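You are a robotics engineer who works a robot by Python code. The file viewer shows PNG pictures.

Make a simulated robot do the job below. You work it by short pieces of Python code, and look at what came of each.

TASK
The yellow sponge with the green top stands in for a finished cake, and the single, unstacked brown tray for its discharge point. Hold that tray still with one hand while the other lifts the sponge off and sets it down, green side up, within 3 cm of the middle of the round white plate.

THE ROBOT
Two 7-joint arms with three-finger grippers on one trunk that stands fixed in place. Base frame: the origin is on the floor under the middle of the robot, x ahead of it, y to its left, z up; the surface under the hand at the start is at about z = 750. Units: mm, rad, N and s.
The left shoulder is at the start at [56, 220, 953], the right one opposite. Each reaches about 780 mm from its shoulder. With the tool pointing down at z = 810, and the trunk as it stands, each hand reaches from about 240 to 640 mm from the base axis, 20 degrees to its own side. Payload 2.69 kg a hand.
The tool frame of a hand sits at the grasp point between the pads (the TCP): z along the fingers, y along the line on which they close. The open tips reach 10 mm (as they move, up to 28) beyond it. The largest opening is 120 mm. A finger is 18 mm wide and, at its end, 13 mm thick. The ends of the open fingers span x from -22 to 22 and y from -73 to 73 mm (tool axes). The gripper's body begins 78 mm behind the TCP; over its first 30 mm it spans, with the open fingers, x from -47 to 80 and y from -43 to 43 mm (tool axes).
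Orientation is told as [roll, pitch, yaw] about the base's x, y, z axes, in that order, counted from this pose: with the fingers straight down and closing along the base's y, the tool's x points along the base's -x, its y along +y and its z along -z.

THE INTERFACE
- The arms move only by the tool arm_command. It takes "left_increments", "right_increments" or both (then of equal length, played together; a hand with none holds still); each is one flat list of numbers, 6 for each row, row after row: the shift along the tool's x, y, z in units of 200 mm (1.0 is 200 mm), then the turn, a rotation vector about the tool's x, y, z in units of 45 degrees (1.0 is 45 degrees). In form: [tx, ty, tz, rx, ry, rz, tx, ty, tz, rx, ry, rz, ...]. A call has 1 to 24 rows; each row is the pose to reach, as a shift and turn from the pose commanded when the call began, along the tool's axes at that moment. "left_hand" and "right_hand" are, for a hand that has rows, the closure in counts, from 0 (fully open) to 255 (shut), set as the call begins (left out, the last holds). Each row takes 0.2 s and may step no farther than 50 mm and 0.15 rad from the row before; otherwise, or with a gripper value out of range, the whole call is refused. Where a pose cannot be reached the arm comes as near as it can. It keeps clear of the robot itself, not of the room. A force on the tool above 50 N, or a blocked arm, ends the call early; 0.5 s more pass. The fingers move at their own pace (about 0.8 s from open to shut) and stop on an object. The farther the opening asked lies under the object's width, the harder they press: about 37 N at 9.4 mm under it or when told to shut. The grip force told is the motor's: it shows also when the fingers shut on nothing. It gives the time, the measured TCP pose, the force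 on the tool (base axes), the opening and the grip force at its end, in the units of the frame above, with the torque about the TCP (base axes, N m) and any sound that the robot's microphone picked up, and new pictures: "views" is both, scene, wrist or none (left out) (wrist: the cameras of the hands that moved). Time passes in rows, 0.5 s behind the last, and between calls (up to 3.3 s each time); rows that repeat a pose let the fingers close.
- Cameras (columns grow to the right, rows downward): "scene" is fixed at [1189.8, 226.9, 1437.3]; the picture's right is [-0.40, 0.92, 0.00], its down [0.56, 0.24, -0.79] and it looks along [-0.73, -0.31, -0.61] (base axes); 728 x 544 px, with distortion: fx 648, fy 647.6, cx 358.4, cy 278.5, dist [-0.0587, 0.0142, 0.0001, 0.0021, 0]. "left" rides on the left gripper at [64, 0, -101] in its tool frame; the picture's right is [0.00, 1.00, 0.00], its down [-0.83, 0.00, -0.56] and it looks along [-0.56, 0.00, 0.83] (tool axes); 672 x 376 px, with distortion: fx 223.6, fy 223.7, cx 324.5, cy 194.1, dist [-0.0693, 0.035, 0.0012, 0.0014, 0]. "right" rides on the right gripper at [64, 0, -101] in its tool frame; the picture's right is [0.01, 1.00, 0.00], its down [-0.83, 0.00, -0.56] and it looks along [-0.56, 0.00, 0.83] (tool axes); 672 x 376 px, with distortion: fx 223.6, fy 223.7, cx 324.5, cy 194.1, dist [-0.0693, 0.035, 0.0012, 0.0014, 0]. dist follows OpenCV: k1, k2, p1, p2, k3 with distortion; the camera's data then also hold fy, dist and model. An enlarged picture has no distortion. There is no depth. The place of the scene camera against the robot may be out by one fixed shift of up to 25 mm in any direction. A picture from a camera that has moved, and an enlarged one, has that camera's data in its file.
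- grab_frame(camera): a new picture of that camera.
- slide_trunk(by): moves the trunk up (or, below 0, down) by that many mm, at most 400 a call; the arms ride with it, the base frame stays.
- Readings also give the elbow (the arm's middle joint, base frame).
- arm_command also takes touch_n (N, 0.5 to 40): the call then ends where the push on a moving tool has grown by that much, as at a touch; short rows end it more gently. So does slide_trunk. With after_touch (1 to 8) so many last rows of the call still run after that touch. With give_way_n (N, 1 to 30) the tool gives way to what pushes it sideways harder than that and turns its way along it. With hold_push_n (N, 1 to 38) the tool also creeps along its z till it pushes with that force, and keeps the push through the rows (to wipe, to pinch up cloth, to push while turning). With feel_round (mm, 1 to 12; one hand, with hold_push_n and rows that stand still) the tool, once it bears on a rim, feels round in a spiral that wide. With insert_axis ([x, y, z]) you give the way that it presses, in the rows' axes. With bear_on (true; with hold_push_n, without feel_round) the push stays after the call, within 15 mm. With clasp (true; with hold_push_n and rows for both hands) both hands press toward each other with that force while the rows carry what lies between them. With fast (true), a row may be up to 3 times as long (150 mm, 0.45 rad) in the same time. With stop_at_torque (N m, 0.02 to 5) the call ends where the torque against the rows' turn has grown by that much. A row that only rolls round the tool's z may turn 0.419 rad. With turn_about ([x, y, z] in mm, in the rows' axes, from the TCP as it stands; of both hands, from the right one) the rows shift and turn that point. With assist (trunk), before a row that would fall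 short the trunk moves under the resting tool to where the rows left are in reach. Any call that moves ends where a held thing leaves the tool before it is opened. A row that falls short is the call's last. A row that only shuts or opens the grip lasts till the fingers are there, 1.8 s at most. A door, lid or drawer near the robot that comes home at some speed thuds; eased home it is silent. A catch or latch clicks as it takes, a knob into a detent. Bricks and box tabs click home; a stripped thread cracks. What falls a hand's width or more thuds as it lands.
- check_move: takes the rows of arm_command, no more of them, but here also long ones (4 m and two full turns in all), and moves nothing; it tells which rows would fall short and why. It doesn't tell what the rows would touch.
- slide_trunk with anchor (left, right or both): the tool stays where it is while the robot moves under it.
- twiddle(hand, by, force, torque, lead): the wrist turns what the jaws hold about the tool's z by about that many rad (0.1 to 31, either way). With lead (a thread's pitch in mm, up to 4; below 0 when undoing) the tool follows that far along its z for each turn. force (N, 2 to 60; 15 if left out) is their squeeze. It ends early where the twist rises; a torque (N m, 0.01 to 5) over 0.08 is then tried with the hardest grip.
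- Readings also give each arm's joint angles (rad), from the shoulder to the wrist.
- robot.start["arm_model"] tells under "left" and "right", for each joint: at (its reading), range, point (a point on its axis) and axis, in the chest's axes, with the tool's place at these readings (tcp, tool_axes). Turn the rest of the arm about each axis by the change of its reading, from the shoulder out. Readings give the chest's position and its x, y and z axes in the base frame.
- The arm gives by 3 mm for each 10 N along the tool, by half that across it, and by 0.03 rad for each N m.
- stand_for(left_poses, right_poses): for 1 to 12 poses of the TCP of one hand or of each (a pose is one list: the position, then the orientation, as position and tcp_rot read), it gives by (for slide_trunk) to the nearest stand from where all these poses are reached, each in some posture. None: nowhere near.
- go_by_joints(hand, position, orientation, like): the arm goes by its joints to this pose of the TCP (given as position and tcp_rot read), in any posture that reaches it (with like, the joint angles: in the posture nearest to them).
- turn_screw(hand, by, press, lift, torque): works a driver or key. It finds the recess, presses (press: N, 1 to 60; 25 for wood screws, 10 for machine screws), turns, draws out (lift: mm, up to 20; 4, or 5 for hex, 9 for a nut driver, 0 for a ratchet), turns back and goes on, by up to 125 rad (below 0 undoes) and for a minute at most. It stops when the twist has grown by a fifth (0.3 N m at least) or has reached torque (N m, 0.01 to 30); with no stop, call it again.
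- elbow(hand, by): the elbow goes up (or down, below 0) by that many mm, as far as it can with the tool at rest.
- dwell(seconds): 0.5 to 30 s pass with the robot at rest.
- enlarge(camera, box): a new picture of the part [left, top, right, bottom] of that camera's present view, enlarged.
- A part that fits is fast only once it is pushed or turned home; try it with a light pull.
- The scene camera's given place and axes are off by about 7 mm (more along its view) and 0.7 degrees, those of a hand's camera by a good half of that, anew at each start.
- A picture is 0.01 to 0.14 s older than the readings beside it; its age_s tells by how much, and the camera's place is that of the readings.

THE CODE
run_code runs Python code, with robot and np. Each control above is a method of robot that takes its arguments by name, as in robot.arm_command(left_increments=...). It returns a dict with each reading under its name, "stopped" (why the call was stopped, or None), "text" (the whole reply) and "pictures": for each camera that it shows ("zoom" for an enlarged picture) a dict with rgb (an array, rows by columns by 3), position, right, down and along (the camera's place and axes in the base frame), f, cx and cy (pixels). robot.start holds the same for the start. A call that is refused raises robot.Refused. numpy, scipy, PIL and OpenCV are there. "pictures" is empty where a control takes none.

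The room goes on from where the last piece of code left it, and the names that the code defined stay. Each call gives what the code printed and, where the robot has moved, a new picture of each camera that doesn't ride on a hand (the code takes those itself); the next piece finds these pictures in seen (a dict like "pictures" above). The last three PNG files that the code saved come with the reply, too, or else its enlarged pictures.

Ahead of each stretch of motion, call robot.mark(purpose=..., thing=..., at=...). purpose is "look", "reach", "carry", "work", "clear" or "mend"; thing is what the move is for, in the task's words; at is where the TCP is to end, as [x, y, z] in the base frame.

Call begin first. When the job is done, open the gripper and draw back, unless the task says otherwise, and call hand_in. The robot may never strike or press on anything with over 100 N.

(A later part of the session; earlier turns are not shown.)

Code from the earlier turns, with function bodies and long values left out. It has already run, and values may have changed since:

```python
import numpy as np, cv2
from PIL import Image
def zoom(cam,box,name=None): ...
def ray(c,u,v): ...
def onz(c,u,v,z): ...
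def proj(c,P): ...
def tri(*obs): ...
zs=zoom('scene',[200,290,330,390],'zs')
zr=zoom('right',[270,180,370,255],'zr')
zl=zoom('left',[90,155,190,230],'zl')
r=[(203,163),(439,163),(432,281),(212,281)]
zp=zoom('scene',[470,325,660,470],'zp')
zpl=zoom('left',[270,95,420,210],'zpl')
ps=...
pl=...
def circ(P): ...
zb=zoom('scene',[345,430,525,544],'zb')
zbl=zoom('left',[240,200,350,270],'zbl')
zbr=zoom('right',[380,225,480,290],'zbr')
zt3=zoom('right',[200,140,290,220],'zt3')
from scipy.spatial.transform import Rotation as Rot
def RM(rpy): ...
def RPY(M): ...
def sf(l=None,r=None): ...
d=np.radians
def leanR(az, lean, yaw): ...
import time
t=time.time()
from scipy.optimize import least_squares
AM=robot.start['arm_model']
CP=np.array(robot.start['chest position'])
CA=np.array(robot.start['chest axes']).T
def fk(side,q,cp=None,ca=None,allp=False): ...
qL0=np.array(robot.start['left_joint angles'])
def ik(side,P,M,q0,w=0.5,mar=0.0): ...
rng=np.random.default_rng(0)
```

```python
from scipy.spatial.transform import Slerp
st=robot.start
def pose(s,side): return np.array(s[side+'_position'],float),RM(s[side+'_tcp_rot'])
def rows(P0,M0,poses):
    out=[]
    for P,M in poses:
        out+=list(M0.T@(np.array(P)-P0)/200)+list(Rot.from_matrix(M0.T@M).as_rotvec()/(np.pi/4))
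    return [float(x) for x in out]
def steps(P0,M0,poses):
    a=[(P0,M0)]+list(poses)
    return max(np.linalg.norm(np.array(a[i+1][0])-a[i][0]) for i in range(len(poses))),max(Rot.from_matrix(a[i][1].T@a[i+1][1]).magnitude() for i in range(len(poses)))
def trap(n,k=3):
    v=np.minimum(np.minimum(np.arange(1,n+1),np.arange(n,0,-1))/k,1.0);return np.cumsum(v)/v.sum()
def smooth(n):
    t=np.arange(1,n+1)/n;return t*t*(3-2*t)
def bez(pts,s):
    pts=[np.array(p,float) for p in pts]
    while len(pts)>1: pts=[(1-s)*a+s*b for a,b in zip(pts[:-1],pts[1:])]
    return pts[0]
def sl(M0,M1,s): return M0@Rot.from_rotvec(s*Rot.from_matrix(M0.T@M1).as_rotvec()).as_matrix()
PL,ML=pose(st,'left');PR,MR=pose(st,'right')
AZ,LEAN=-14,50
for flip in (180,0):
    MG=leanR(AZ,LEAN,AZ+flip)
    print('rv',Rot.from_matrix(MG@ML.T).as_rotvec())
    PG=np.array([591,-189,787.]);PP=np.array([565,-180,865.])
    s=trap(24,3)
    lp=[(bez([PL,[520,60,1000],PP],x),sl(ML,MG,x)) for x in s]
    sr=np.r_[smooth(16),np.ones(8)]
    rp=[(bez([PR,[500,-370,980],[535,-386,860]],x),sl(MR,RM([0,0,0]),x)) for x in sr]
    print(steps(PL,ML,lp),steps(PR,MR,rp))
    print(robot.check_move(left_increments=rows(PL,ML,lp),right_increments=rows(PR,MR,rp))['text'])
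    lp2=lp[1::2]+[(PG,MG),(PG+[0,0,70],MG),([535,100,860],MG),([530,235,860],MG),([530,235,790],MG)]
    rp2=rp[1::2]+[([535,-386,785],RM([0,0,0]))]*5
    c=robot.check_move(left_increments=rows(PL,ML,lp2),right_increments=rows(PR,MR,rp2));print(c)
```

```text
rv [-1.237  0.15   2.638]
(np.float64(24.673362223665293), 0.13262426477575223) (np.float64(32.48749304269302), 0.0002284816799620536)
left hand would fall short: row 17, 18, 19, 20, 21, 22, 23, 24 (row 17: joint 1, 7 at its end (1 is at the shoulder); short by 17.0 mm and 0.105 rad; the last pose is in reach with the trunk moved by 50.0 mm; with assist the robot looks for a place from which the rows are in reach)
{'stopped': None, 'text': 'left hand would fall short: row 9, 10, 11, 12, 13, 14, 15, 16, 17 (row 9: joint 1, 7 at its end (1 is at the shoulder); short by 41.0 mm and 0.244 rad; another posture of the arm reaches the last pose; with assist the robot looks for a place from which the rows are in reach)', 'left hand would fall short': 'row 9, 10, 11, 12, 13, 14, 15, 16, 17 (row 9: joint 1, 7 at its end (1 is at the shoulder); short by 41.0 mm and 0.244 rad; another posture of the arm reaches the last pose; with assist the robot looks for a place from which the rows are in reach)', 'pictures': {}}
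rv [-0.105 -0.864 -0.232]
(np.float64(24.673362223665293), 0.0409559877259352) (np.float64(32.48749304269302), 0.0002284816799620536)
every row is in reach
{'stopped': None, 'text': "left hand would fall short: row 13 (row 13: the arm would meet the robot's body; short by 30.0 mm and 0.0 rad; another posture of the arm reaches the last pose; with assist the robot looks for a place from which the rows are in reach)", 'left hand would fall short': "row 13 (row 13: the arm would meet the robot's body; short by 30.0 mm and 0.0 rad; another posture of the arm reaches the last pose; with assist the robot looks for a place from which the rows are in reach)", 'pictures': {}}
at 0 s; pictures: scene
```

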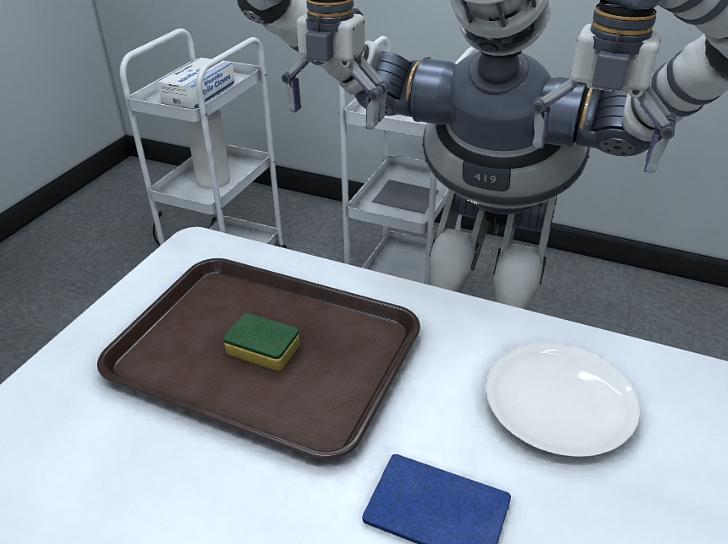

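```python
def oriL(x,az,lean,flip):
    # x from 0..1: yaw goes from 0 to az+flip, lean grows toward az
    return leanR(az,lean*x,(az+flip)*x)
for flip in (-180,0):
  for az,lean,gx in ((-10,52,588),(-14,50,591),(-14,47,591),(-18,47,591),(-22,45,593)):
    MG=leanR(az,lean,az+flip)
    PG=np.array([gx,-189,786.]);PP=np.array([565,-180,865.])
    s=np.linspace(0,1,13)[1:]
    lp=[(bez([PL,[520,60,1000],PP],x),oriL(x,az,lean,flip)) for x in s]
    rp=[(bez([PR,[500,-370,980],[535,-386,860]],min(1,1.6*x)),RM([0,0,0])) for x in s]
    lp2=lp+[(PG,MG),(PG+[0,0,70],MG),([535,100,860],MG),([530,235,860],MG),([530,235,790],MG)]
    rp2=rp+[([535,-386,785],RM([0,0,0]))]*5
    try:
        c=robot.check_move(left_increments=rows(PL,ML,lp2),right_increments=rows(PR,MR,rp2));print(flip,az,lean,gx,c['text'])
    except robot.Refused as e: print(e)
```

```text
-180 -10 52 588 left hand would fall short: row 12 (row 12: the arm would meet the robot's body; short by 42.0 mm and 5.55 rad; another posture of the arm reaches the last pose; with assist the robot looks for a place from which the rows are in reach)
-180 -14 50 591 left hand would fall short: row 12 (row 12: the arm would meet the robot's body; short by 41.0 mm and 5.428 rad; another posture of the arm reaches the last pose; with assist the robot looks for a place from which the rows are in reach)
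-180 -14 47 591 left hand would fall short: row 12 (row 12: the arm would meet the robot's body; short by 42.0 mm and 5.445 rad; another posture of the arm reaches the last pose; with assist the robot looks for a place from which the rows are in reach)
-180 -18 47 591 left hand would fall short: row 11 (row 11: the arm would meet the robot's body; short by 36.0 mm and 4.904 rad; another posture of the arm reaches the last pose; with assist the robot looks for a place from which the rows are in reach)
-180 -22 45 593 left hand would fall short: row 11 (row 11: the arm would meet the robot's body; short by 35.0 mm and 4.835 rad; another posture of the arm reaches the last pose; with assist the robot looks for a place from which the rows are in reach)
0 -10 52 588 left hand would fall short: row 13 (row 13: the arm would meet the robot's body; short by 67.0 mm and 0.0 rad; another posture of the arm reaches the last pose; with assist the robot looks for a place from which the rows are in reach)
0 -14 50 591 left hand would fall short: row 13 (row 13: the arm would meet the robot's body; short by 19.0 mm and 0.0 rad; another posture of the arm reaches the last pose; with assist the robot looks for a place from which the rows are in reach)
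0 -14 47 591 left hand would fall short: row 13 (row 13: the arm would meet the robot's body; short by 40.0 mm and 0.0 rad; another posture of the arm reaches the last pose; with assist the robot looks for a place from which the rows are in reach)
0 -18 47 591 left hand would fall short: row 13 (row 13: the arm would meet the robot's body; short by 19.0 mm and 0.0 rad; another posture of the arm reaches the last pose; with assist the robot looks for a place from which the rows are in reach)
0 -22 45 593 every row is in reach
at 0 s; pictures: scene
```

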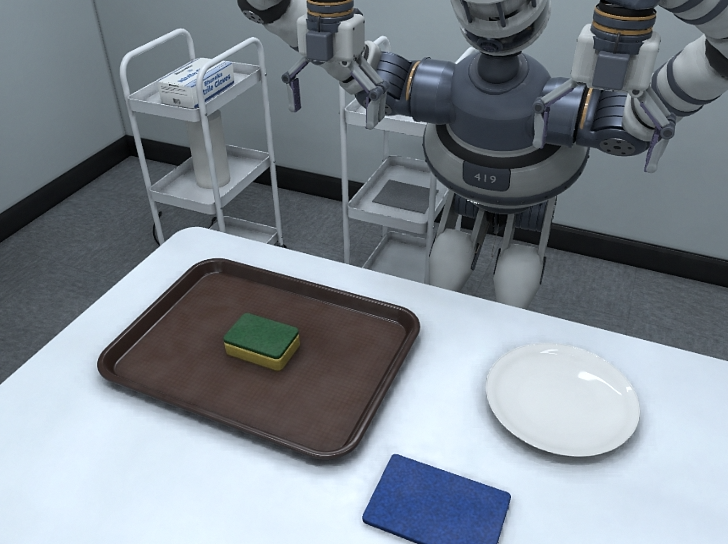

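```python
def rows(P0,M0,poses):
    out=[];prev=np.zeros(3)
    for P,M in poses:
        rv=Rot.from_matrix(M0.T@M).as_rotvec();n=np.linalg.norm(rv)
        if n>1e-6:
            alt=rv*(n-2*np.pi)/n
            if np.linalg.norm(alt-prev)<np.linalg.norm(rv-prev): rv=alt
        prev=rv
        out+=list(M0.T@(np.array(P)-P0)/200)+list(rv/(np.pi/4))
    return [float(x) for x in out]
for flip in (-180,0):
  for az,lean,gx in ((-10,52,588),(-14,50,591),(-14,47,591),(-18,47,591),(-22,45,593)):
    MG=leanR(az,lean,az+flip)
    PG=np.array([gx,-189,786.]);PP=np.array([565,-180,865.])
    s=np.linspace(0,1,13)[1:]
    lp=[(bez([PL,[520,60,1000],PP],x),oriL(x,az,lean,flip)) for x in s]
    rp=[(bez([PR,[500,-370,980],[535,-386,860]],min(1,1.6*x)),RM([0,0,0])) for x in s]
    lp2=lp+[(PP+(PG-PP)*x,MG) for x in (.2,.4,.6,.8,1)]+[(PG+[0,0,70],MG),([535,100,860],MG),([530,235,860],MG),([530,235,790],MG)]
    rp2=rp+[([535,-386,785],RM([0,0,0]))]*9
    try:
        c=robot.check_move(left_increments=rows(PL,ML,lp2),right_increments=rows(PR,MR,rp2));print(flip,az,lean,gx,c['text'][:150])
        c=robot.check_move(left_increments=rows(PL,ML,lp2));print('     left only',c['text'][:150])
    except robot.Refused as e: print(e)
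```

```text
-180 -10 52 588 left hand would fall short: row 13 (row 13: the arm would meet the robot's body; short by 5.0 mm and 0.0 rad; another posture of the arm reaches the l
     left only left hand would fall short: row 10, 11, 12, 13, 14, 15, 16, 17, 18, 19 (row 10: the arm would meet the other arm; short by 13.0 mm and 0.087 rad; anot
-180 -14 50 591 every row is in reach
     left only left hand would fall short: row 11, 12, 13, 14, 15, 16, 17, 18, 19 (row 11: the arm would meet the other arm; short by 40.0 mm and 0.297 rad; another 
-180 -14 47 591 left hand would fall short: row 15 (row 15: the arm would meet the robot's body; short by 9.0 mm and 0.0 rad; another posture of the arm reaches the l
     left only left hand would fall short: row 11, 12, 13, 14, 15, 16, 17, 18, 19 (row 11: the arm would meet the other arm; short by 37.0 mm and 0.262 rad; another 
-180 -18 47 591 every row is in reach
     left only left hand would fall short: row 11, 12, 13, 14, 15, 16, 17, 18, 19 (row 11: the arm would meet the other arm; short by 24.0 mm and 0.175 rad; another 
-180 -22 45 593 every row is in reach
     left only left hand would fall short: row 12, 13, 14, 15 (row 12: the arm would meet the other arm; short by 45.0 mm and 0.314 rad; another posture of the arm r
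0 -10 52 588 left hand would fall short: row 14 (row 14: the arm would meet the robot's body; short by 15.0 mm and 0.0 rad; another posture of the arm reaches the 
     left only left hand would fall short: row 10, 11, 12, 13, 14, 15, 16, 17, 18, 19 (row 10: the arm would meet the other arm; short by 12.0 mm and 0.017 rad; anot
0 -14 50 591 left hand would fall short: row 16 (row 16: the arm would meet the robot's body; short by 17.0 mm and 0.0 rad; another posture of the arm reaches the 
     left only left hand would fall short: row 11, 12, 13, 14, 15, 16, 17, 18, 19 (row 11: the arm would meet the other arm; short by 43.0 mm and 0.07 rad; another p
0 -14 47 591 left hand would fall short: row 15 (row 15: the arm would meet the robot's body; short by 8.0 mm and 0.0 rad; another posture of the arm reaches the l
     left only left hand would fall short: row 11, 12, 13, 14, 15, 16, 17, 18, 19 (row 11: the arm would meet the other arm; short by 37.0 mm and 0.052 rad; another 
0 -18 47 591 left hand would fall short: row 16 (row 16: the arm would meet the robot's body; short by 9.0 mm and 0.0 rad; another posture of the arm reaches the l
     left only left hand would fall short: row 11, 12, 13, 14, 15, 16, 17, 18 (row 11: the arm would meet the other arm; short by 23.0 mm and 0.035 rad; another post
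0 -22 45 593 every row is in reach
     left only left hand would fall short: row 12, 13, 14 (row 12: the arm would meet the other arm; short by 42.0 mm and 0.07 rad; another posture of the arm reache
at 0 s; pictures: scene
```

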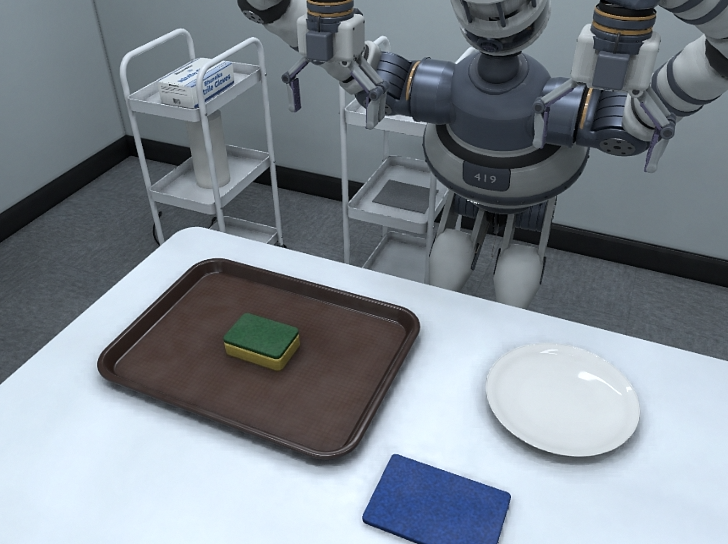

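```python
def show(s,sides=('left','right')):
    print('t',s['time_s'],'stopped',s['stopped'],'chest',s.get('chest position'))
    for k in sides:
        print(k,s[k+'_position'],s[k+'_tcp_rot'],'F',s[k+'_contact_force'],'M',s[k+'_moment'],'w',s[k+'_gripper_width'],'g',s[k+'_grasp_force'],'\n    q',s[k+'_joint angles'],'elbow',s[k+'_elbow'])
def save(s,cam,name,k=2):
    a=s['pictures'][cam]['rgb'];Image.fromarray(a).resize((a.shape[1]*k,a.shape[0]*k),Image.LANCZOS).save(name+'.png')
MV=RM([0,0,0])
PRp=np.array([535,-388,838.])
rp=[(bez([PR,[520,-372,960],PRp],x),sl(MR,MV,x)) for x in smooth(13)]
print(steps(PR,MR,rp))
c=robot.check_move(right_increments=rows(PR,MR,rp+[([535,-388,784],MV)]));print(c['text'])
assert 'every row' in c['text']
robot.mark(purpose='reach',thing='brown tray',at=[535,-388,785])
s1=robot.arm_command(right_increments=rows(PR,MR,rp),right_hand=135,views='wrist')
print(s1['text']);save(s1,'right','r1')
```

```text
(np.float64(42.4300335576983), 0.0002821229605870413)
every row is in reach
time_s: 3.0
left_position: [417.2, 197.5, 1065.7]
left_tcp_rot: [0.0, -0.004, 0.003]
left_contact_force: [-0.2, 0.2, 0.1]
left_moment: [0.02, -0.03, 0.0]
left_gripper_width: 120.0
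left_grasp_force: 0.0
left_joint angles: [2.955, 0.525, 1.299, 1.227, -0.901, -2.004, 0.749]
left_elbow: [230.5, 339.6, 1154.3]
right_position: [534.7, -389.5, 838.0]
right_tcp_rot: [0.003, 0.003, -0.002]
right_contact_force: [-1.0, -0.4, -0.3]
right_moment: [-0.02, 0.03, 0.04]
right_gripper_width: 57.0
right_grasp_force: 0.1
right_joint angles: [2.466, 0.785, 1.178, 1.002, -1.278, -1.642, 0.171]
right_elbow: [265.9, -405.0, 1034.8]
right joints allow a turn about the tool's z of: [2.793, -3.142]
trunk travel left (down, up): [-325.0, 113.0]
chest position: [37.6, -0.5, 964.4]
chest axes: [[0.8809, 0.0, -0.4734], [0.0, 1.0, 0.0], [0.4734, 0.0, 0.8809]]
at 3 s; pictures: scene, r1.png
```

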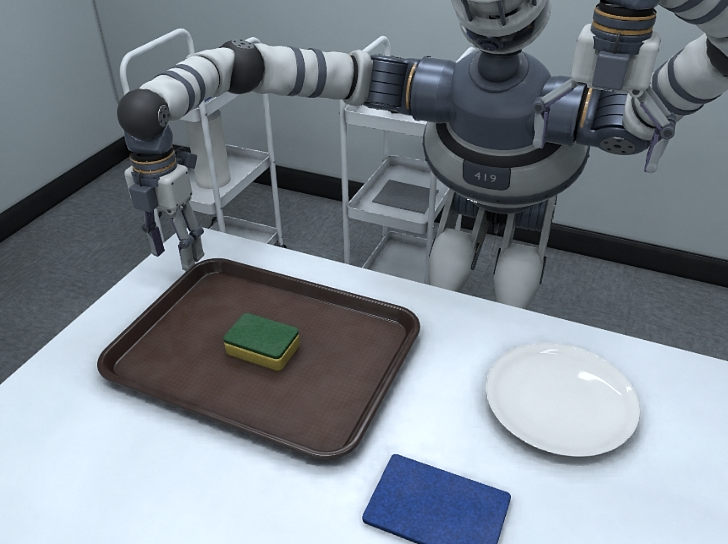

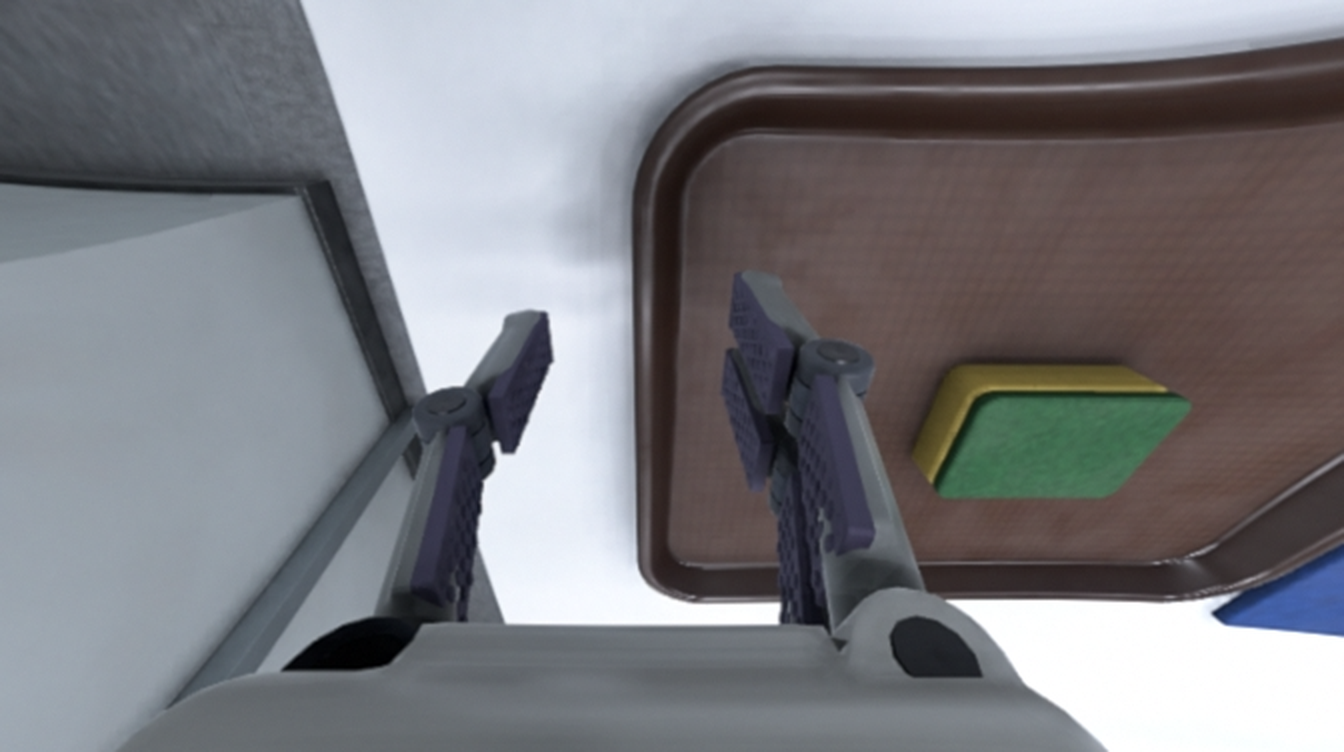

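```python
CR1=s1['pictures']['right']
print({k:v for k,v in CR1.items() if k!='rgb'})
za=zoom('right',[240,110,420,230],'za'); zb2=zoom('right',[440,165,610,265],'zb2'); zc=zoom('right',[300,15,480,115],'zc')
for z in (za,zb2,zc): print(z['f'],z['cx'],z['cy'])
```

```text
{'position': array([ 470. , -390.2,  941.4]), 'right': array([-0.003,  1.   ,  0.002]), 'down': array([0.833, 0.001, 0.553]), 'along': array([ 0.553,  0.003, -0.833]), 'f': 223.6, 'cx': 324.5, 'cy': 194.1, 'fy': 223.7, 'dist': array([-0.069,  0.035,  0.001,  0.001,  0.   ]), 'model': 'radial', 'age_s': 0.029}
691.4 318.9 265.3
818.6 -407.5 110.9
799.2 94.8 663.0
at 3 s; pictures: za.png, zb2.png, zc.png
```

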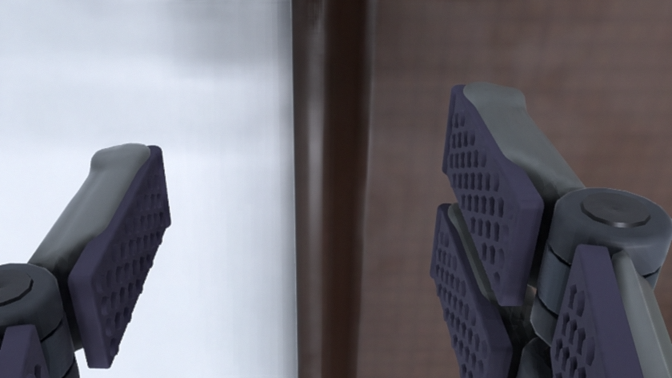

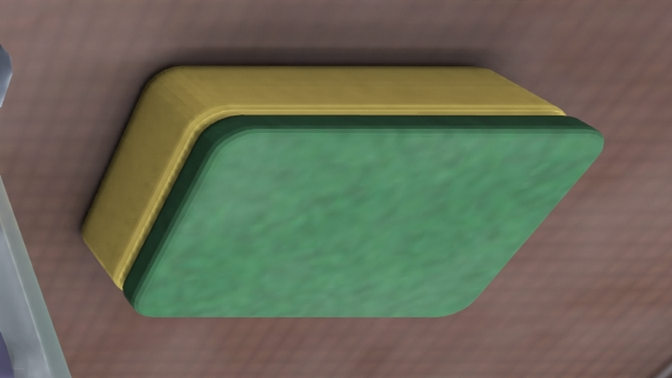

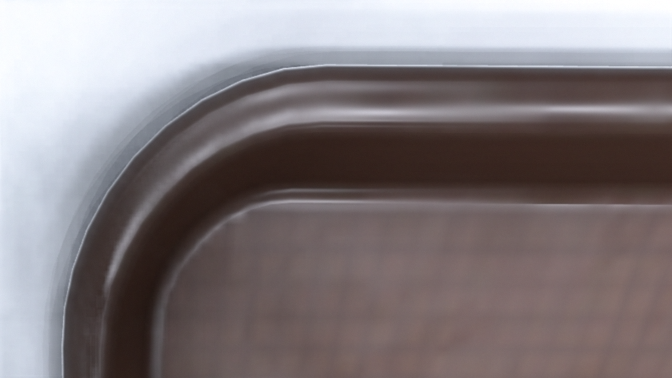

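```python
np.set_printoptions(precision=1,suppress=True)
P1,M1=pose(s1,'right')
print('lip outer',onz(za,294,150,770),onz(za,297,350,770),'floor edge',onz(za,369,150,753),onz(za,358,350,753))
for tipz in (24,27):
    zt_=P1[2]-tipz
    print(tipz,[ (M1.T@(onz(za,*p,zt_)-P1)) for p in ((162,147),(171,224),(452,87),(443,172),(438,207),(431,272))])
r2=[(219,130),(616,130),(460,317),(131,317)]
for a,b,c_ in zip(s_ if False else [(257,118),(556,205),(441,367),(131,268)],r,r2):
    print(tri((zr,*b),(zb2,*c_)),tri((zs,*a),(zb2,*c_)))
print('bottom near -y',tri((zr,212,120),(zb2,157,66)),'bottom near +y',tri((zr,432,120),(zb2,496,66)))
# floor corner and lip corner near -y
print('floor corner',tri((zt3,243,108),(zc,200,232)),'lip',tri((zt3,192,87),(zc,150,137)))
for z in (750,755,760): print(z,'floor near edge',onz(zt3,500,102,z)[0],onz(zc,500,204,z)[0],'floor right edge',onz(zt3,262,240,z),onz(za,369,150,z))
for z in (765,770,775): print(z,'lip near edge',onz(zt3,500,66,z)[0],onz(zc,500,67,z)[0],'lip right edge',onz(zt3,222,335,z),onz(za,294,150,z))
```

```text
lip outer [ 546.8 -396.3  770. ] [ 616.9 -396.5  770. ] floor edge [ 554.4 -374.8  753. ] [ 631.4 -375.5  753. ]
24 [array([  8.1, -31.5,  23.9]), array([ -9.6, -31.7,  23.9]), array([20.5, 24.7, 24.1]), array([ 2.8, 24.9, 24.1]), array([-5.3, 24.6, 24.1]), array([-21.7,  24.7,  24. ])]
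27 [array([  6.7, -32.3,  26.9]), array([-11.3, -32.5,  26.9]), array([19.4, 25.3, 27.1]), array([ 1.3, 25.5, 27.1]), array([-6.9, 25.2, 27.1]), array([-23.8,  25.3,  27. ])]
(array([ 581.6, -239.9,  781.3]), [0.1, 0.1]) (array([ 570.3, -240. ,  789.9]), [9.3, 9.3])
(array([ 581. , -145.6,  781.8]), [0.1, 0.1]) (array([ 571.6, -143.7,  788.6]), [10.5, 10.5])
(array([ 644.8, -145.9,  782.6]), [0.1, 0.1]) (array([ 635.7, -143.8,  787.1]), [8.9, 8.9])
(array([ 642.9, -240.2,  784.6]), [0.3, 0.3]) (array([ 633.5, -239.1,  788.9]), [6.9, 6.9])
bottom near -y (array([ 580.4, -239.2,  753.7]), [0.1, 0.1]) bottom near +y (array([ 581.2, -146.8,  752.2]), [0.2, 0.2])
floor corner (array([ 487. , -367.8,  749.2]), [0.8, 0.8]) lip (array([ 470.9, -379.4,  762.4]), [0.2, 0.2])
750 floor near edge 482.9464211877689 482.28190080382933 floor right edge [ 549.9 -375.2  750. ] [ 555.7 -374.6  750. ]
755 floor near edge 480.5779436735386 481.9610570001765 floor right edge [ 546.7 -372.7  755. ] [ 553.5 -375.   755. ]
760 floor near edge 478.2094661593082 481.6402131965237 floor right edge [ 543.4 -370.1  760. ] [ 551.3 -375.4  760. ]
765 lip near edge 460.82094866661305 460.22043806346016 lip right edge [ 591.3 -397.7  765. ] [ 549.1 -396.5  765. ]
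770 lip near edge 458.6569923939195 460.4976365310492 lip right edge [ 587.4 -394.7  770. ] [ 546.8 -396.3  770. ]
775 lip near edge 456.49303612122594 460.7748349986382 lip right edge [ 583.4 -391.8  775. ] [ 544.6 -396.1  775. ]
at 3 s; pictures: none, as the robot has not moved
```

```python
np.set_printoptions(precision=3,suppress=True)
ref_scene=robot.grab_frame(camera='scene')['pictures']['scene']
ref_t2=zoom('scene',[270,280,450,470]); ref_t1=zoom('scene',[85,330,205,420])
P1,M1=pose(s1,'right')
# commanded pose at the end of the last call is the base of the rows
PRg=np.array([535,-383.2,785.5])
rp=[(bez([PRp,[535,-383.2,815],PRg],x),MV) for x in smooth(6)]
robot.mark(purpose='reach',thing='brown tray',at=[535,-384,785])
s2=robot.arm_command(right_increments=rows(PRp,MV,rp),right_hand=170,views='wrist')
show(s2,('right',)); save(s2,'right','r2')
za2=zoom('right',[260,120,400,230],'za2')
```

```text
t 4.4 stopped None chest [38.5, 0.3, 961.2]
right [537.2, -384.4, 788.0] [0.003, 0.001, -0.002] F [0.0, 0.2, -0.3] M [0.0, -0.02, 0.04] w 39.9 g 0.1 
    q [2.391, 0.81, 1.162, 1.066, -1.293, -1.532, 0.208] elbow [270.1, -410.4, 1012.3]
at 4 s; pictures: scene, r2.png, za2.png
```

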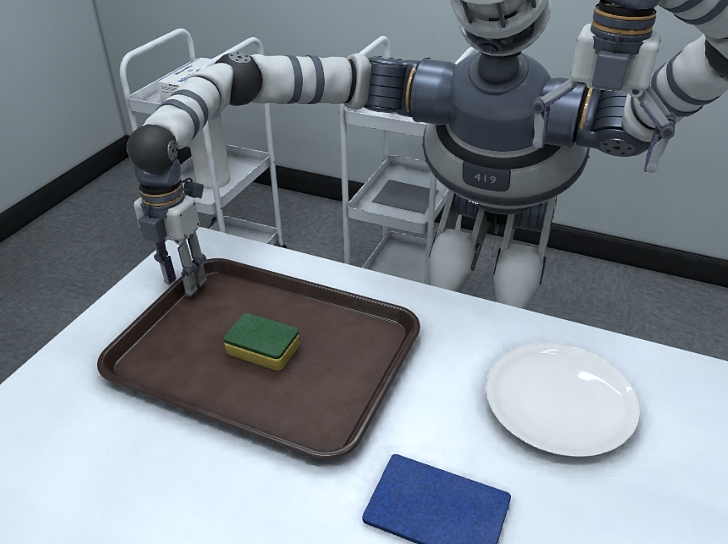

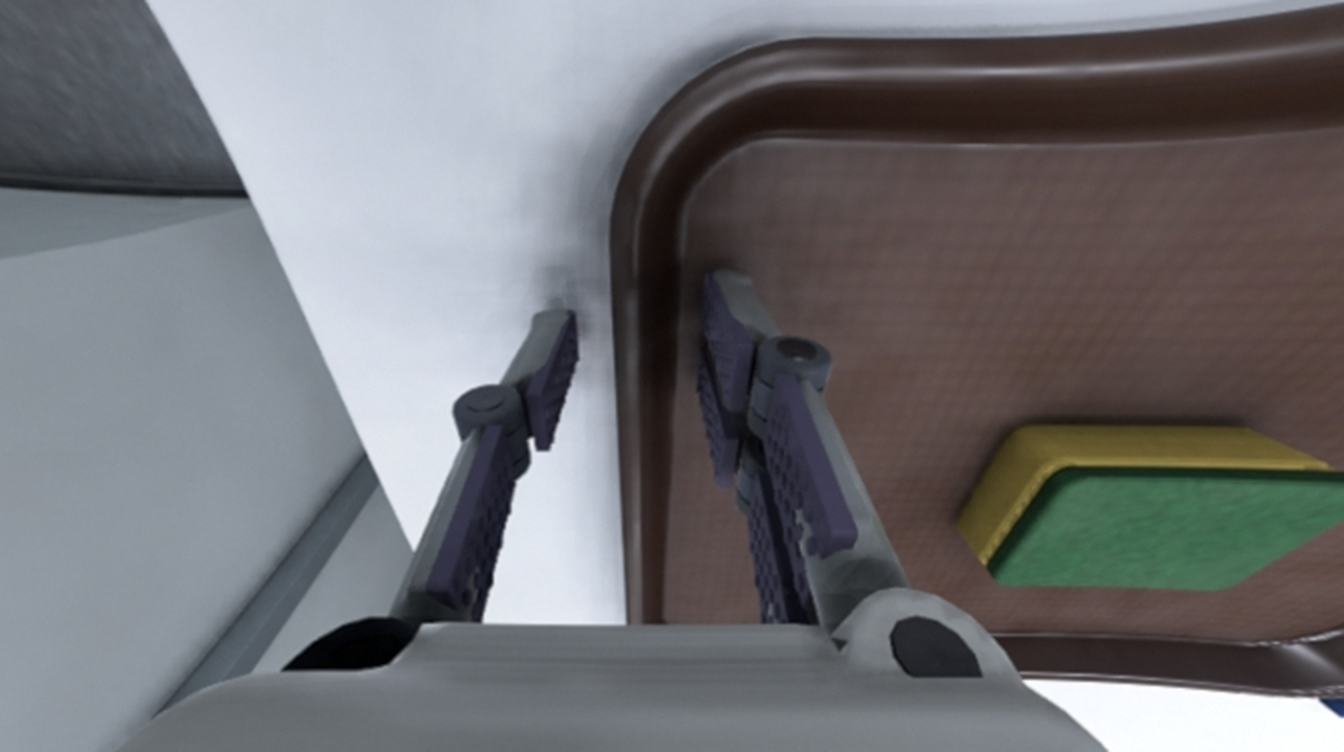

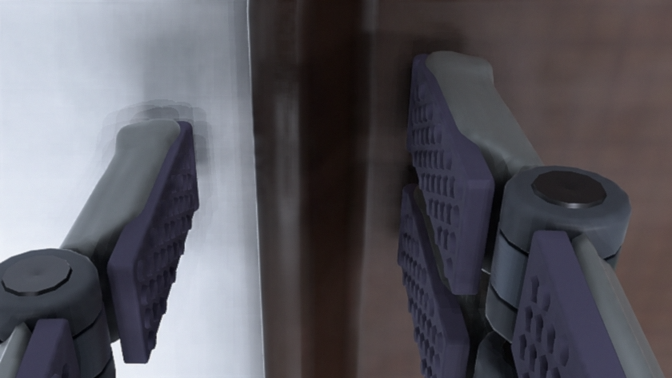

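```python
robot.mark(purpose='work',thing='brown tray',at=[536,-384,786])
s3=robot.arm_command(right_increments=[0.]*6,right_hand=228,views='wrist')
show(s3,('right',)); save(s3,'right','r3')
t2=zoom('scene',[270,280,450,470]); t1=zoom('scene',[85,330,205,420])
def shift(a,b):
    A=cv2.cvtColor(a['rgb'],cv2.COLOR_RGB2GRAY).astype(np.float32);B=cv2.cvtColor(b['rgb'],cv2.COLOR_RGB2GRAY).astype(np.float32)
    W=np.eye(2,3,dtype=np.float32)
    cc,W=cv2.findTransformECC(A,B,W,cv2.MOTION_TRANSLATION,(3,100,1e-6),None,5)
    return W[:,2]*1050/a['f'],round(cc,3)
print('tray shift mm approx',shift(ref_t2,t2),shift(ref_t1,t1))
zg=zoom('scene',[130,230,240,320],'zg')
```

```text
t 5.2 stopped None chest [38.4, 0.2, 961.2]
right [537.2, -384.6, 788.1] [0.003, 0.001, -0.002] F [-1.4, -1.2, -0.3] M [0.09, -0.03, 0.01] w 14.7 g 7.0 
    q [2.391, 0.81, 1.162, 1.066, -1.293, -1.532, 0.208] elbow [270.1, -410.4, 1012.3]
tray shift mm approx (array([0.354, 0.218], dtype=float32), 0.999) (array([0.327, 0.172], dtype=float32), 1.0)
at 5 s; pictures: scene, r3.png, zg.png
```

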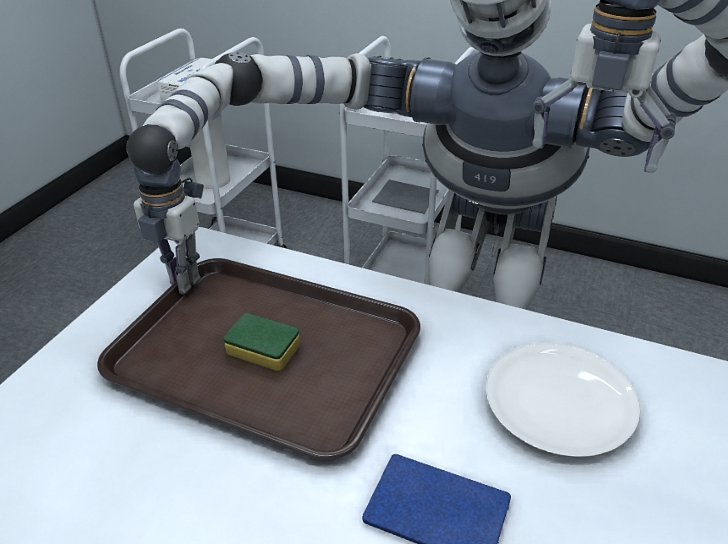

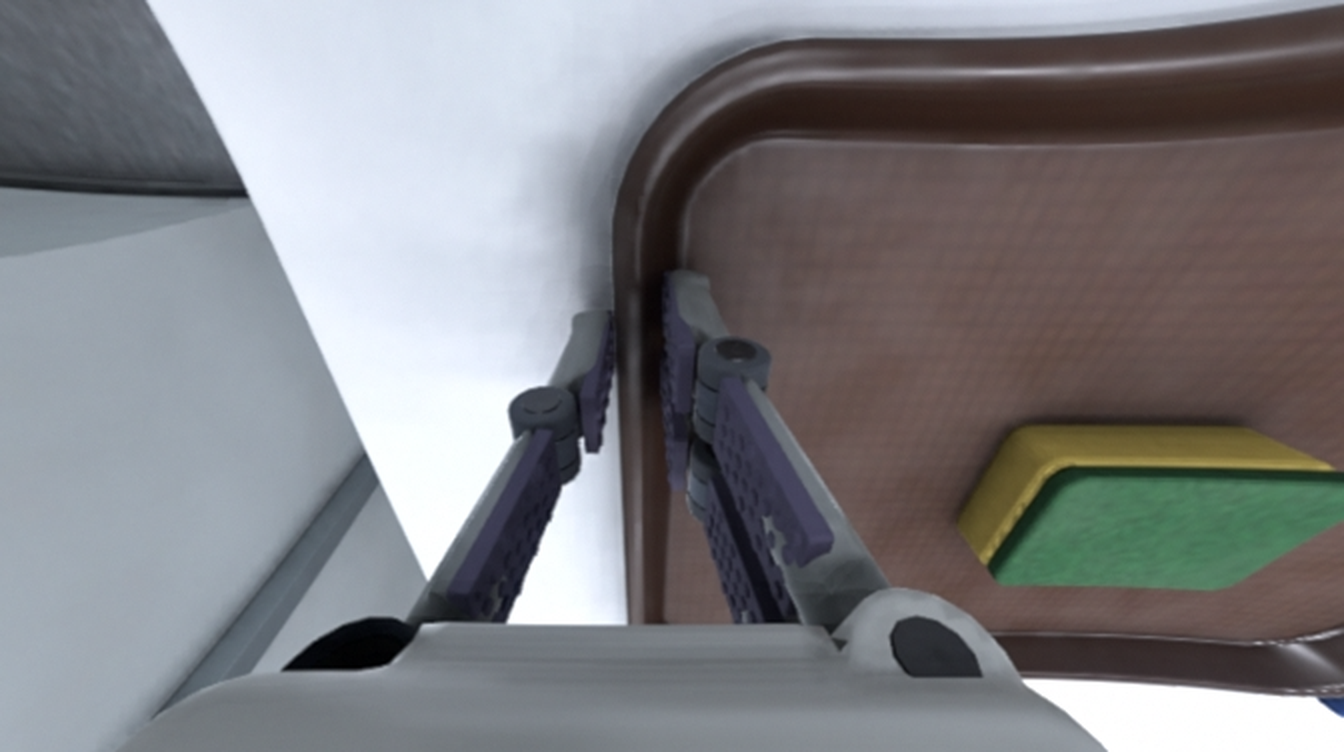

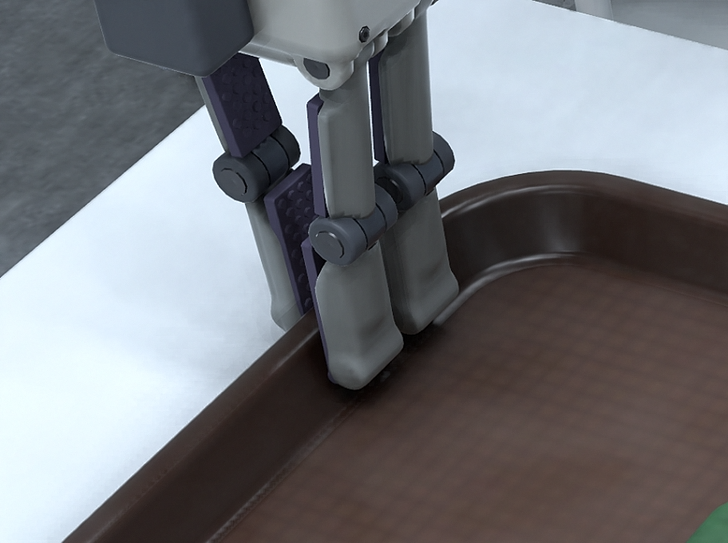

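```python
robot.mark(purpose='work',thing='brown tray',at=[537,-384,786])
s4=robot.arm_command(right_increments=[0.]*6*4,right_hand=236,hold_push_n=6,bear_on=True,views='wrist')
print(s4['text'])
t2=zoom('scene',[270,280,450,470]); t1=zoom('scene',[85,330,205,420])
print('tray shift mm approx',shift(ref_t2,t2),shift(ref_t1,t1))
zg=zoom('scene',[130,230,240,320],'zg')
zb3=zoom('right',[460,195,672,315],'zb3')
```

```text
time_s: 6.6
left_position: [416.8, 197.7, 1065.7]
left_tcp_rot: [0.0, -0.004, 0.003]
left_contact_force: [-0.2, 0.2, 0.6]
left_mean force: [-0.2, -0.07, -0.06]
left_moment: [0.0, -0.01, -0.01]
left_gripper_width: 120.0
left_grasp_force: 0.3
left_joint angles: [2.962, 0.52, 1.302, 1.216, -0.901, -2.012, 0.745]
left_elbow: [229.7, 341.5, 1155.9]
right_position: [536.8, -383.9, 788.0]
right_tcp_rot: [0.001, -0.001, -0.001]
right_contact_force: [0.1, -1.5, 4.1]
right_mean force: [-0.34, -0.72, 6.37]
right_still pressing with: 6
right_moment: [0.0, -0.03, 0.0]
right_gripper_width: 14.7
right_grasp_force: 21.2
right_joint angles: [2.395, 0.813, 1.159, 1.077, -1.295, -1.527, 0.215]
right_elbow: [264.3, -412.3, 1010.8]
right joints allow a turn about the tool's z of: [2.793, -3.142]
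trunk travel left (down, up): [-325.0, 113.0]
chest position: [38.1, 0.4, 961.2]
chest axes: [[0.8788, -0.0001, -0.4772], [0.0, 1.0, -0.0001], [0.4772, 0.0001, 0.8788]]
tray shift mm approx (array([0.8  , 0.395], dtype=float32), 0.999) (array([0.816, 0.177], dtype=float32), 1.0)
at 7 s; pictures: scene, zg.png, zb3.png
```

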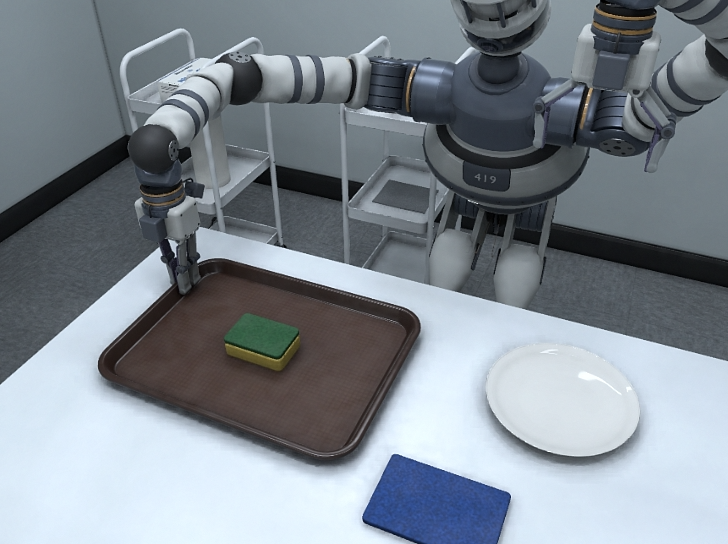

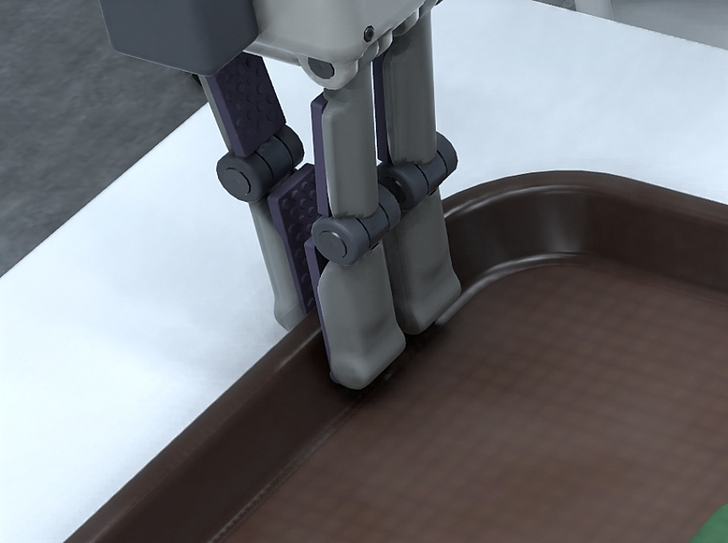

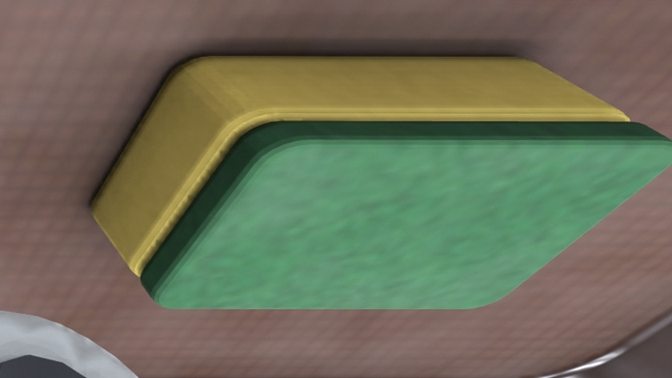

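```python
# bundle fit with camera mount errors
def pert(c,dp,dr):
    B=np.stack([c['right'],c['down'],c['along']],1);B2=B@Rot.from_rotvec(dr).as_matrix()
    e=dict(c);e['position']=np.array(c['position'])+B@dp;e['right'],e['down'],e['along']=B2.T;return e
obs=[]  # (cam id, picture, point id, uv)
for i,p in enumerate([(257,118),(556,205),(441,367),(131,268)]): obs.append((0,zs,i,p))
for i,p in enumerate(r): obs.append((1,zr,i,p))
for i,p in enumerate(r2): obs.append((1,zb2,i,p))
obs.append((2,zl,0,(174,132)))
obs+=[(1,zr,4,(212,120)),(1,zb2,4,(157,66)),(1,zr,5,(432,120)),(1,zb2,5,(496,66))]
obs+=[(2,zbl,6,(180,123)),(1,zbr,6,(257,130)),(0,zb,6,(193,131)),(2,zbl,7,(210,278)),(1,zbr,7,(212,277)),(0,zb,7,(66,398)),(2,zbl,8,(515,123)),(0,zb,8,(672,296))]
X0=np.array([[578,-238,784],[578,-144,784],[642,-144,784],[642,-238,784],[578,-238,753],[578,-144,753],[710,55,758],[810,55,758],[710,205,758],[541,232,770.]])
def rim_res(c,pts,C,Rr):
    return [ (np.linalg.norm(onz(c,*p,C[2])[:2]-C[:2])-Rr)/1.5 for p in pts[::2]]
def res(x):
    E=x[:18].reshape(3,6);X=x[18:48].reshape(10,3);out=[]
    for k,c,i,p in obs:
        out+=list((proj(pert(c,E[k,:3],E[k,3:]/1000),X[i])[0]-p)/3.0)
    out+=list(E[0,:3]/12)+list(E[0,3:]/8)
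    for k in (1,2): out+=list(E[k,:3]/2.5)+list(E[k,3:]/5)
    out+=rim_res(pert(zp,E[0,:3],E[0,3:]/1000),ps,X[9],x[48])+rim_res(pert(zpl,E[2,:3],E[2,3:]/1000),pl,X[9],x[48])
    c=pert(za,E[1,:3],E[1,3:]/1000);q=[M1.T@(onz(c,*p,P1[2]-26.7)-P1) for p in ((162,147),(171,224),(452,87),(443,172),(438,207),(431,272))]
    q=np.array(q);out+=[(q[:2,1].mean()+q[2:,1].mean())/2/0.5,q[:,0].mean()/1.0]
    return np.array(out)
sol=least_squares(res,np.r_[np.zeros(18),X0.ravel(),102.])
EC=sol.x[:18].reshape(3,6);XB=sol.x[18:48].reshape(10,3)
print(EC.round(1));print(XB.round(1),sol.x[48],np.sqrt(np.mean(sol.fun**2)))
SP=XB[:4].mean(0);print('sponge top centre',SP)
PL,ML=pose(s4,'left')
def longway(M0,M1,x,sign=-1):
    rv=Rot.from_matrix(M1@M0.T).as_rotvec();n=np.linalg.norm(rv)
    if n>2 and rv[2]*sign<0: rv=rv*(n-2*np.pi)/n
    return Rot.from_rotvec(rv*x).as_matrix()@M0
for flip in (-180,0):
  for az,lean in ((-12,52),(-14,50),(-16,50),(-18,47),(-18,50),(-22,45),(-22,48)):
    MG=leanR(az,lean,az+flip);u=np.array([np.cos(d(az)),np.sin(d(az)),0])
    PG=np.r_[SP[:2],786.]-12*u;PP=PG-25*u+[0,0,65]
    s=np.linspace(0,1,13)[1:]
    lp=[(bez([PL,[520,40,980],PP],x),longway(ML,MG,x)) for x in s]
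    lp2=lp+[(PP+(PG-PP)*x,MG) for x in (.2,.4,.6,.8,1)]+[(PG+[-5,5,35],MG),(PG+[-15,20,70],MG),([535,100,860],MG),([530,235,860],MG),([530,235,790],MG)]
    c=robot.check_move(left_increments=rows(PL,ML,lp2));print(flip,az,lean,PG.round(),c['text'][:140])
```

```text
[[-1.9  8.9  7.2 -4.1 -7.6  2.6]
 [ 2.7 -1.6 -3.9 -1.2  4.9  1.3]
 [ 0.9  0.3  3.3  0.3  4.5 -0.8]]
[[ 577.4 -236.4  785. ]
 [ 577.4 -141.5  785.3]
 [ 642.8 -140.2  784.8]
 [ 642.6 -234.6  784.9]
 [ 577.6 -234.4  755.5]
 [ 578.  -141.8  754.9]
 [ 711.3   57.6  756.7]
 [ 811.8   58.4  758. ]
 [ 711.   208.7  758.1]
 [ 541.9  234.9  770. ]] 100.99548006247173 0.5012698549150415
sponge top centre [ 610.057 -188.139  785.005]
-180 -12 52 [ 598. -186.  786.] left hand would fall short: row 14 (row 14: the arm would meet the robot's body; short by 13.0 mm and 0.0 rad; another posture of the arm re
-180 -14 50 [ 598. -185.  786.] every row is in reach
-180 -16 50 [ 599. -185.  786.] every row is in reach
-180 -18 47 [ 599. -184.  786.] every row is in reach
-180 -18 50 [ 599. -184.  786.] every row is in reach
-180 -22 45 [ 599. -184.  786.] every row is in reach
-180 -22 48 [ 599. -184.  786.] every row is in reach
0 -12 52 [ 598. -186.  786.] every row is in reach
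0 -14 50 [ 598. -185.  786.] every row is in reach
0 -16 50 [ 599. -185.  786.] every row is in reach
0 -18 47 [ 599. -184.  786.] every row is in reach
0 -18 50 [ 599. -184.  786.] every row is in reach
0 -22 45 [ 599. -184.  786.] every row is in reach
0 -22 48 [ 599. -184.  786.] every row is in reach
at 7 s; pictures: scene
```

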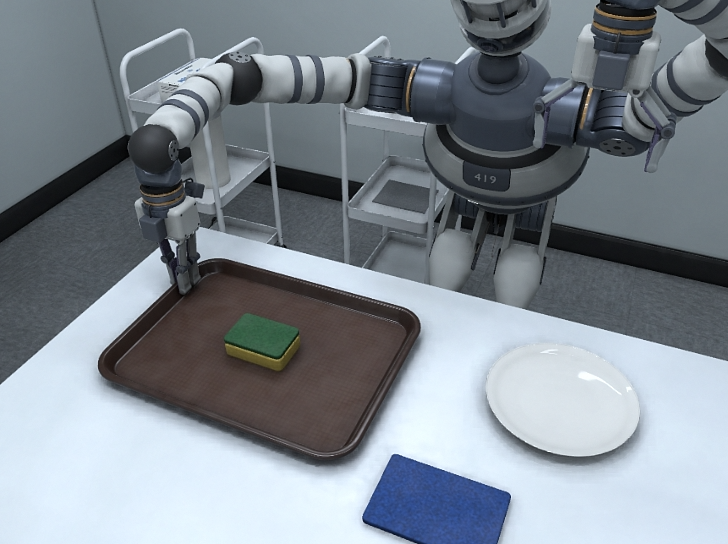

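```python
for az,lean in ((-8,50),(-10,50),(-12,48),(-12,50),(-14,46),(-14,48),(-14,50),(-16,46),(-16,48),(-18,45),(-18,47),(-20,45)):
    MG=leanR(az,lean,az);u=np.array([np.cos(d(az)),np.sin(d(az)),0]);out=[]
    for ex in ([0,0,0],[4,-4,-2],[8,-8,-4]):
        PG=np.r_[SP[:2],787.]-10*u+ex;PP=PG-25*u+[0,0,65]
        lp=[(bez([PL,[520,40,980],PP],x),sl(ML,MG,x)) for x in smooth(16)]
        lp2=lp+[(PP+(PG-PP)*x,MG) for x in smooth(6)]
        t_=robot.check_move(left_increments=rows(PL,ML,lp2))['text'];out.append('ok' if 'every' in t_ else t_[28:115])
    PG=np.r_[SP[:2],787.]-10*u
    q,e,er=ik('left',PG,MG,np.array([2.1,-.3,1.4,.9,-2.1,-1.1,1.2]),w=0.1)
    print(az,lean,out,round(e,1),q)
zh=zoom('scene',[105,130,225,230],'zh')
```

```text
-8 50 ["row 15, 22 (row 15: the arm would meet the robot's body; short by 7.0 mm and 0.017 rad;", "row 15, 20, 21, 22 (row 15: the arm would meet the robot's body; short by 13.0 mm and 0", "row 14, 16, 17, 18, 19, 20, 21, 22 (row 14: the arm would meet the robot's body; short "] 0.6 [ 2.002 -0.401  1.571  0.812 -2.448 -1.179  1.254]
-10 50 ["row 16 (row 16: the arm would meet the robot's body; short by 5.0 mm and 0.017 rad; the", "row 15 (row 15: the arm would meet the robot's body; short by 5.0 mm and 0.017 rad; the", "row 15, 20, 21, 22 (row 15: the arm would meet the robot's body; short by 12.0 mm and 0"] 0.0 [ 2.121 -0.391  1.356  0.842 -2.224 -1.075  1.324]
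-12 48 ["row 18 (row 18: the arm would meet the robot's body; short by 11.0 mm and 0.0 rad; the ", "row 16 (row 16: the arm would meet the robot's body; short by 6.0 mm and 0.017 rad; the", "row 15, 20, 21, 22 (row 15: the arm would meet the robot's body; short by 7.0 mm and 0."] 0.0 [ 2.123 -0.377  1.377  0.835 -2.178 -1.06   1.25 ]
-12 50 ["row 18 (row 18: the arm would meet the robot's body; short by 5.0 mm and 0.0 rad; the l", "row 16 (row 16: the arm would meet the robot's body; short by 4.0 mm and 0.0 rad; the l", "row 15, 21, 22 (row 15: the arm would meet the robot's body; short by 4.0 mm and 0.0 ra"] 0.0 [ 2.123 -0.363  1.36   0.88  -2.227 -1.056  1.307]
-14 46 ["row 18 (row 18: the arm would meet the robot's body; short by 7.0 mm and 0.0 rad; the l", "row 16 (row 16: the arm would meet the robot's body; short by 4.0 mm and 0.0 rad; the l", "row 15, 21, 22 (row 15: the arm would meet the robot's body; short by 5.0 mm and 0.0 ra"] 0.0 [ 2.123 -0.368  1.4    0.82  -2.13  -1.048  1.169]
-14 48 ["row 19 (row 19: the arm would meet the robot's body; short by 9.0 mm and 0.0 rad; the l", "row 18 (row 18: the arm would meet the robot's body; short by 11.0 mm and 0.0 rad; the ", "row 16 (row 16: the arm would meet the robot's body; short by 5.0 mm and 0.0 rad; the l"] 0.0 [ 2.124 -0.351  1.381  0.87  -2.178 -1.04   1.23 ]
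-14 50 ["row 19 (row 19: the arm would meet the robot's body; short by 7.0 mm and 0.0 rad; the l", "row 18 (row 18: the arm would meet the robot's body; short by 6.0 mm and 0.0 rad; the l", 'ok'] 0.0 [ 2.124 -0.337  1.364  0.913 -2.228 -1.035  1.288]
-16 46 ["row 19 (row 19: the arm would meet the robot's body; short by 6.0 mm and 0.0 rad; the l", "row 18 (row 18: the arm would meet the robot's body; short by 5.0 mm and 0.0 rad; the l", "row 16 (row 16: the arm would meet the robot's body; short by 4.0 mm and 0.0 rad; the l"] 0.0 [ 2.124 -0.343  1.404  0.852 -2.127 -1.029  1.145]
-16 48 ['ok', "row 19 (row 19: the arm would meet the robot's body; short by 6.0 mm and 0.0 rad; the l", "row 18 (row 18: the arm would meet the robot's body; short by 6.0 mm and 0.0 rad; the l"] 0.0 [ 2.125 -0.326  1.385  0.9   -2.176 -1.02   1.207]
-18 45 ["row 20 (row 20: the arm would meet the robot's body; short by 9.0 mm and 0.0 rad; the l", "row 19 (row 19: the arm would meet the robot's body; short by 14.0 mm and 0.0 rad; the ", "row 18 (row 18: the arm would meet the robot's body; short by 11.0 mm and 0.0 rad; the "] 0.0 [ 2.123 -0.329  1.418  0.853 -2.099 -1.016  1.087]
-18 47 ['ok', "row 19 (row 19: the arm would meet the robot's body; short by 6.0 mm and 0.0 rad; the l", "row 19 (row 19: the arm would meet the robot's body; short by 17.0 mm and 0.0 rad; the "] 0.0 [ 2.124 -0.311  1.398  0.904 -2.147 -1.003  1.15 ]
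-20 45 ['ok', "row 20 (row 20: the arm would meet the robot's body; short by 9.0 mm and 0.0 rad; the l", "row 19 (row 19: the arm would meet the robot's body; short by 15.0 mm and 0.0 rad; the "] 0.0 [ 2.122 -0.307  1.423  0.877 -2.092 -0.996  1.057]
at 7 s; pictures: scene, zh.png
```

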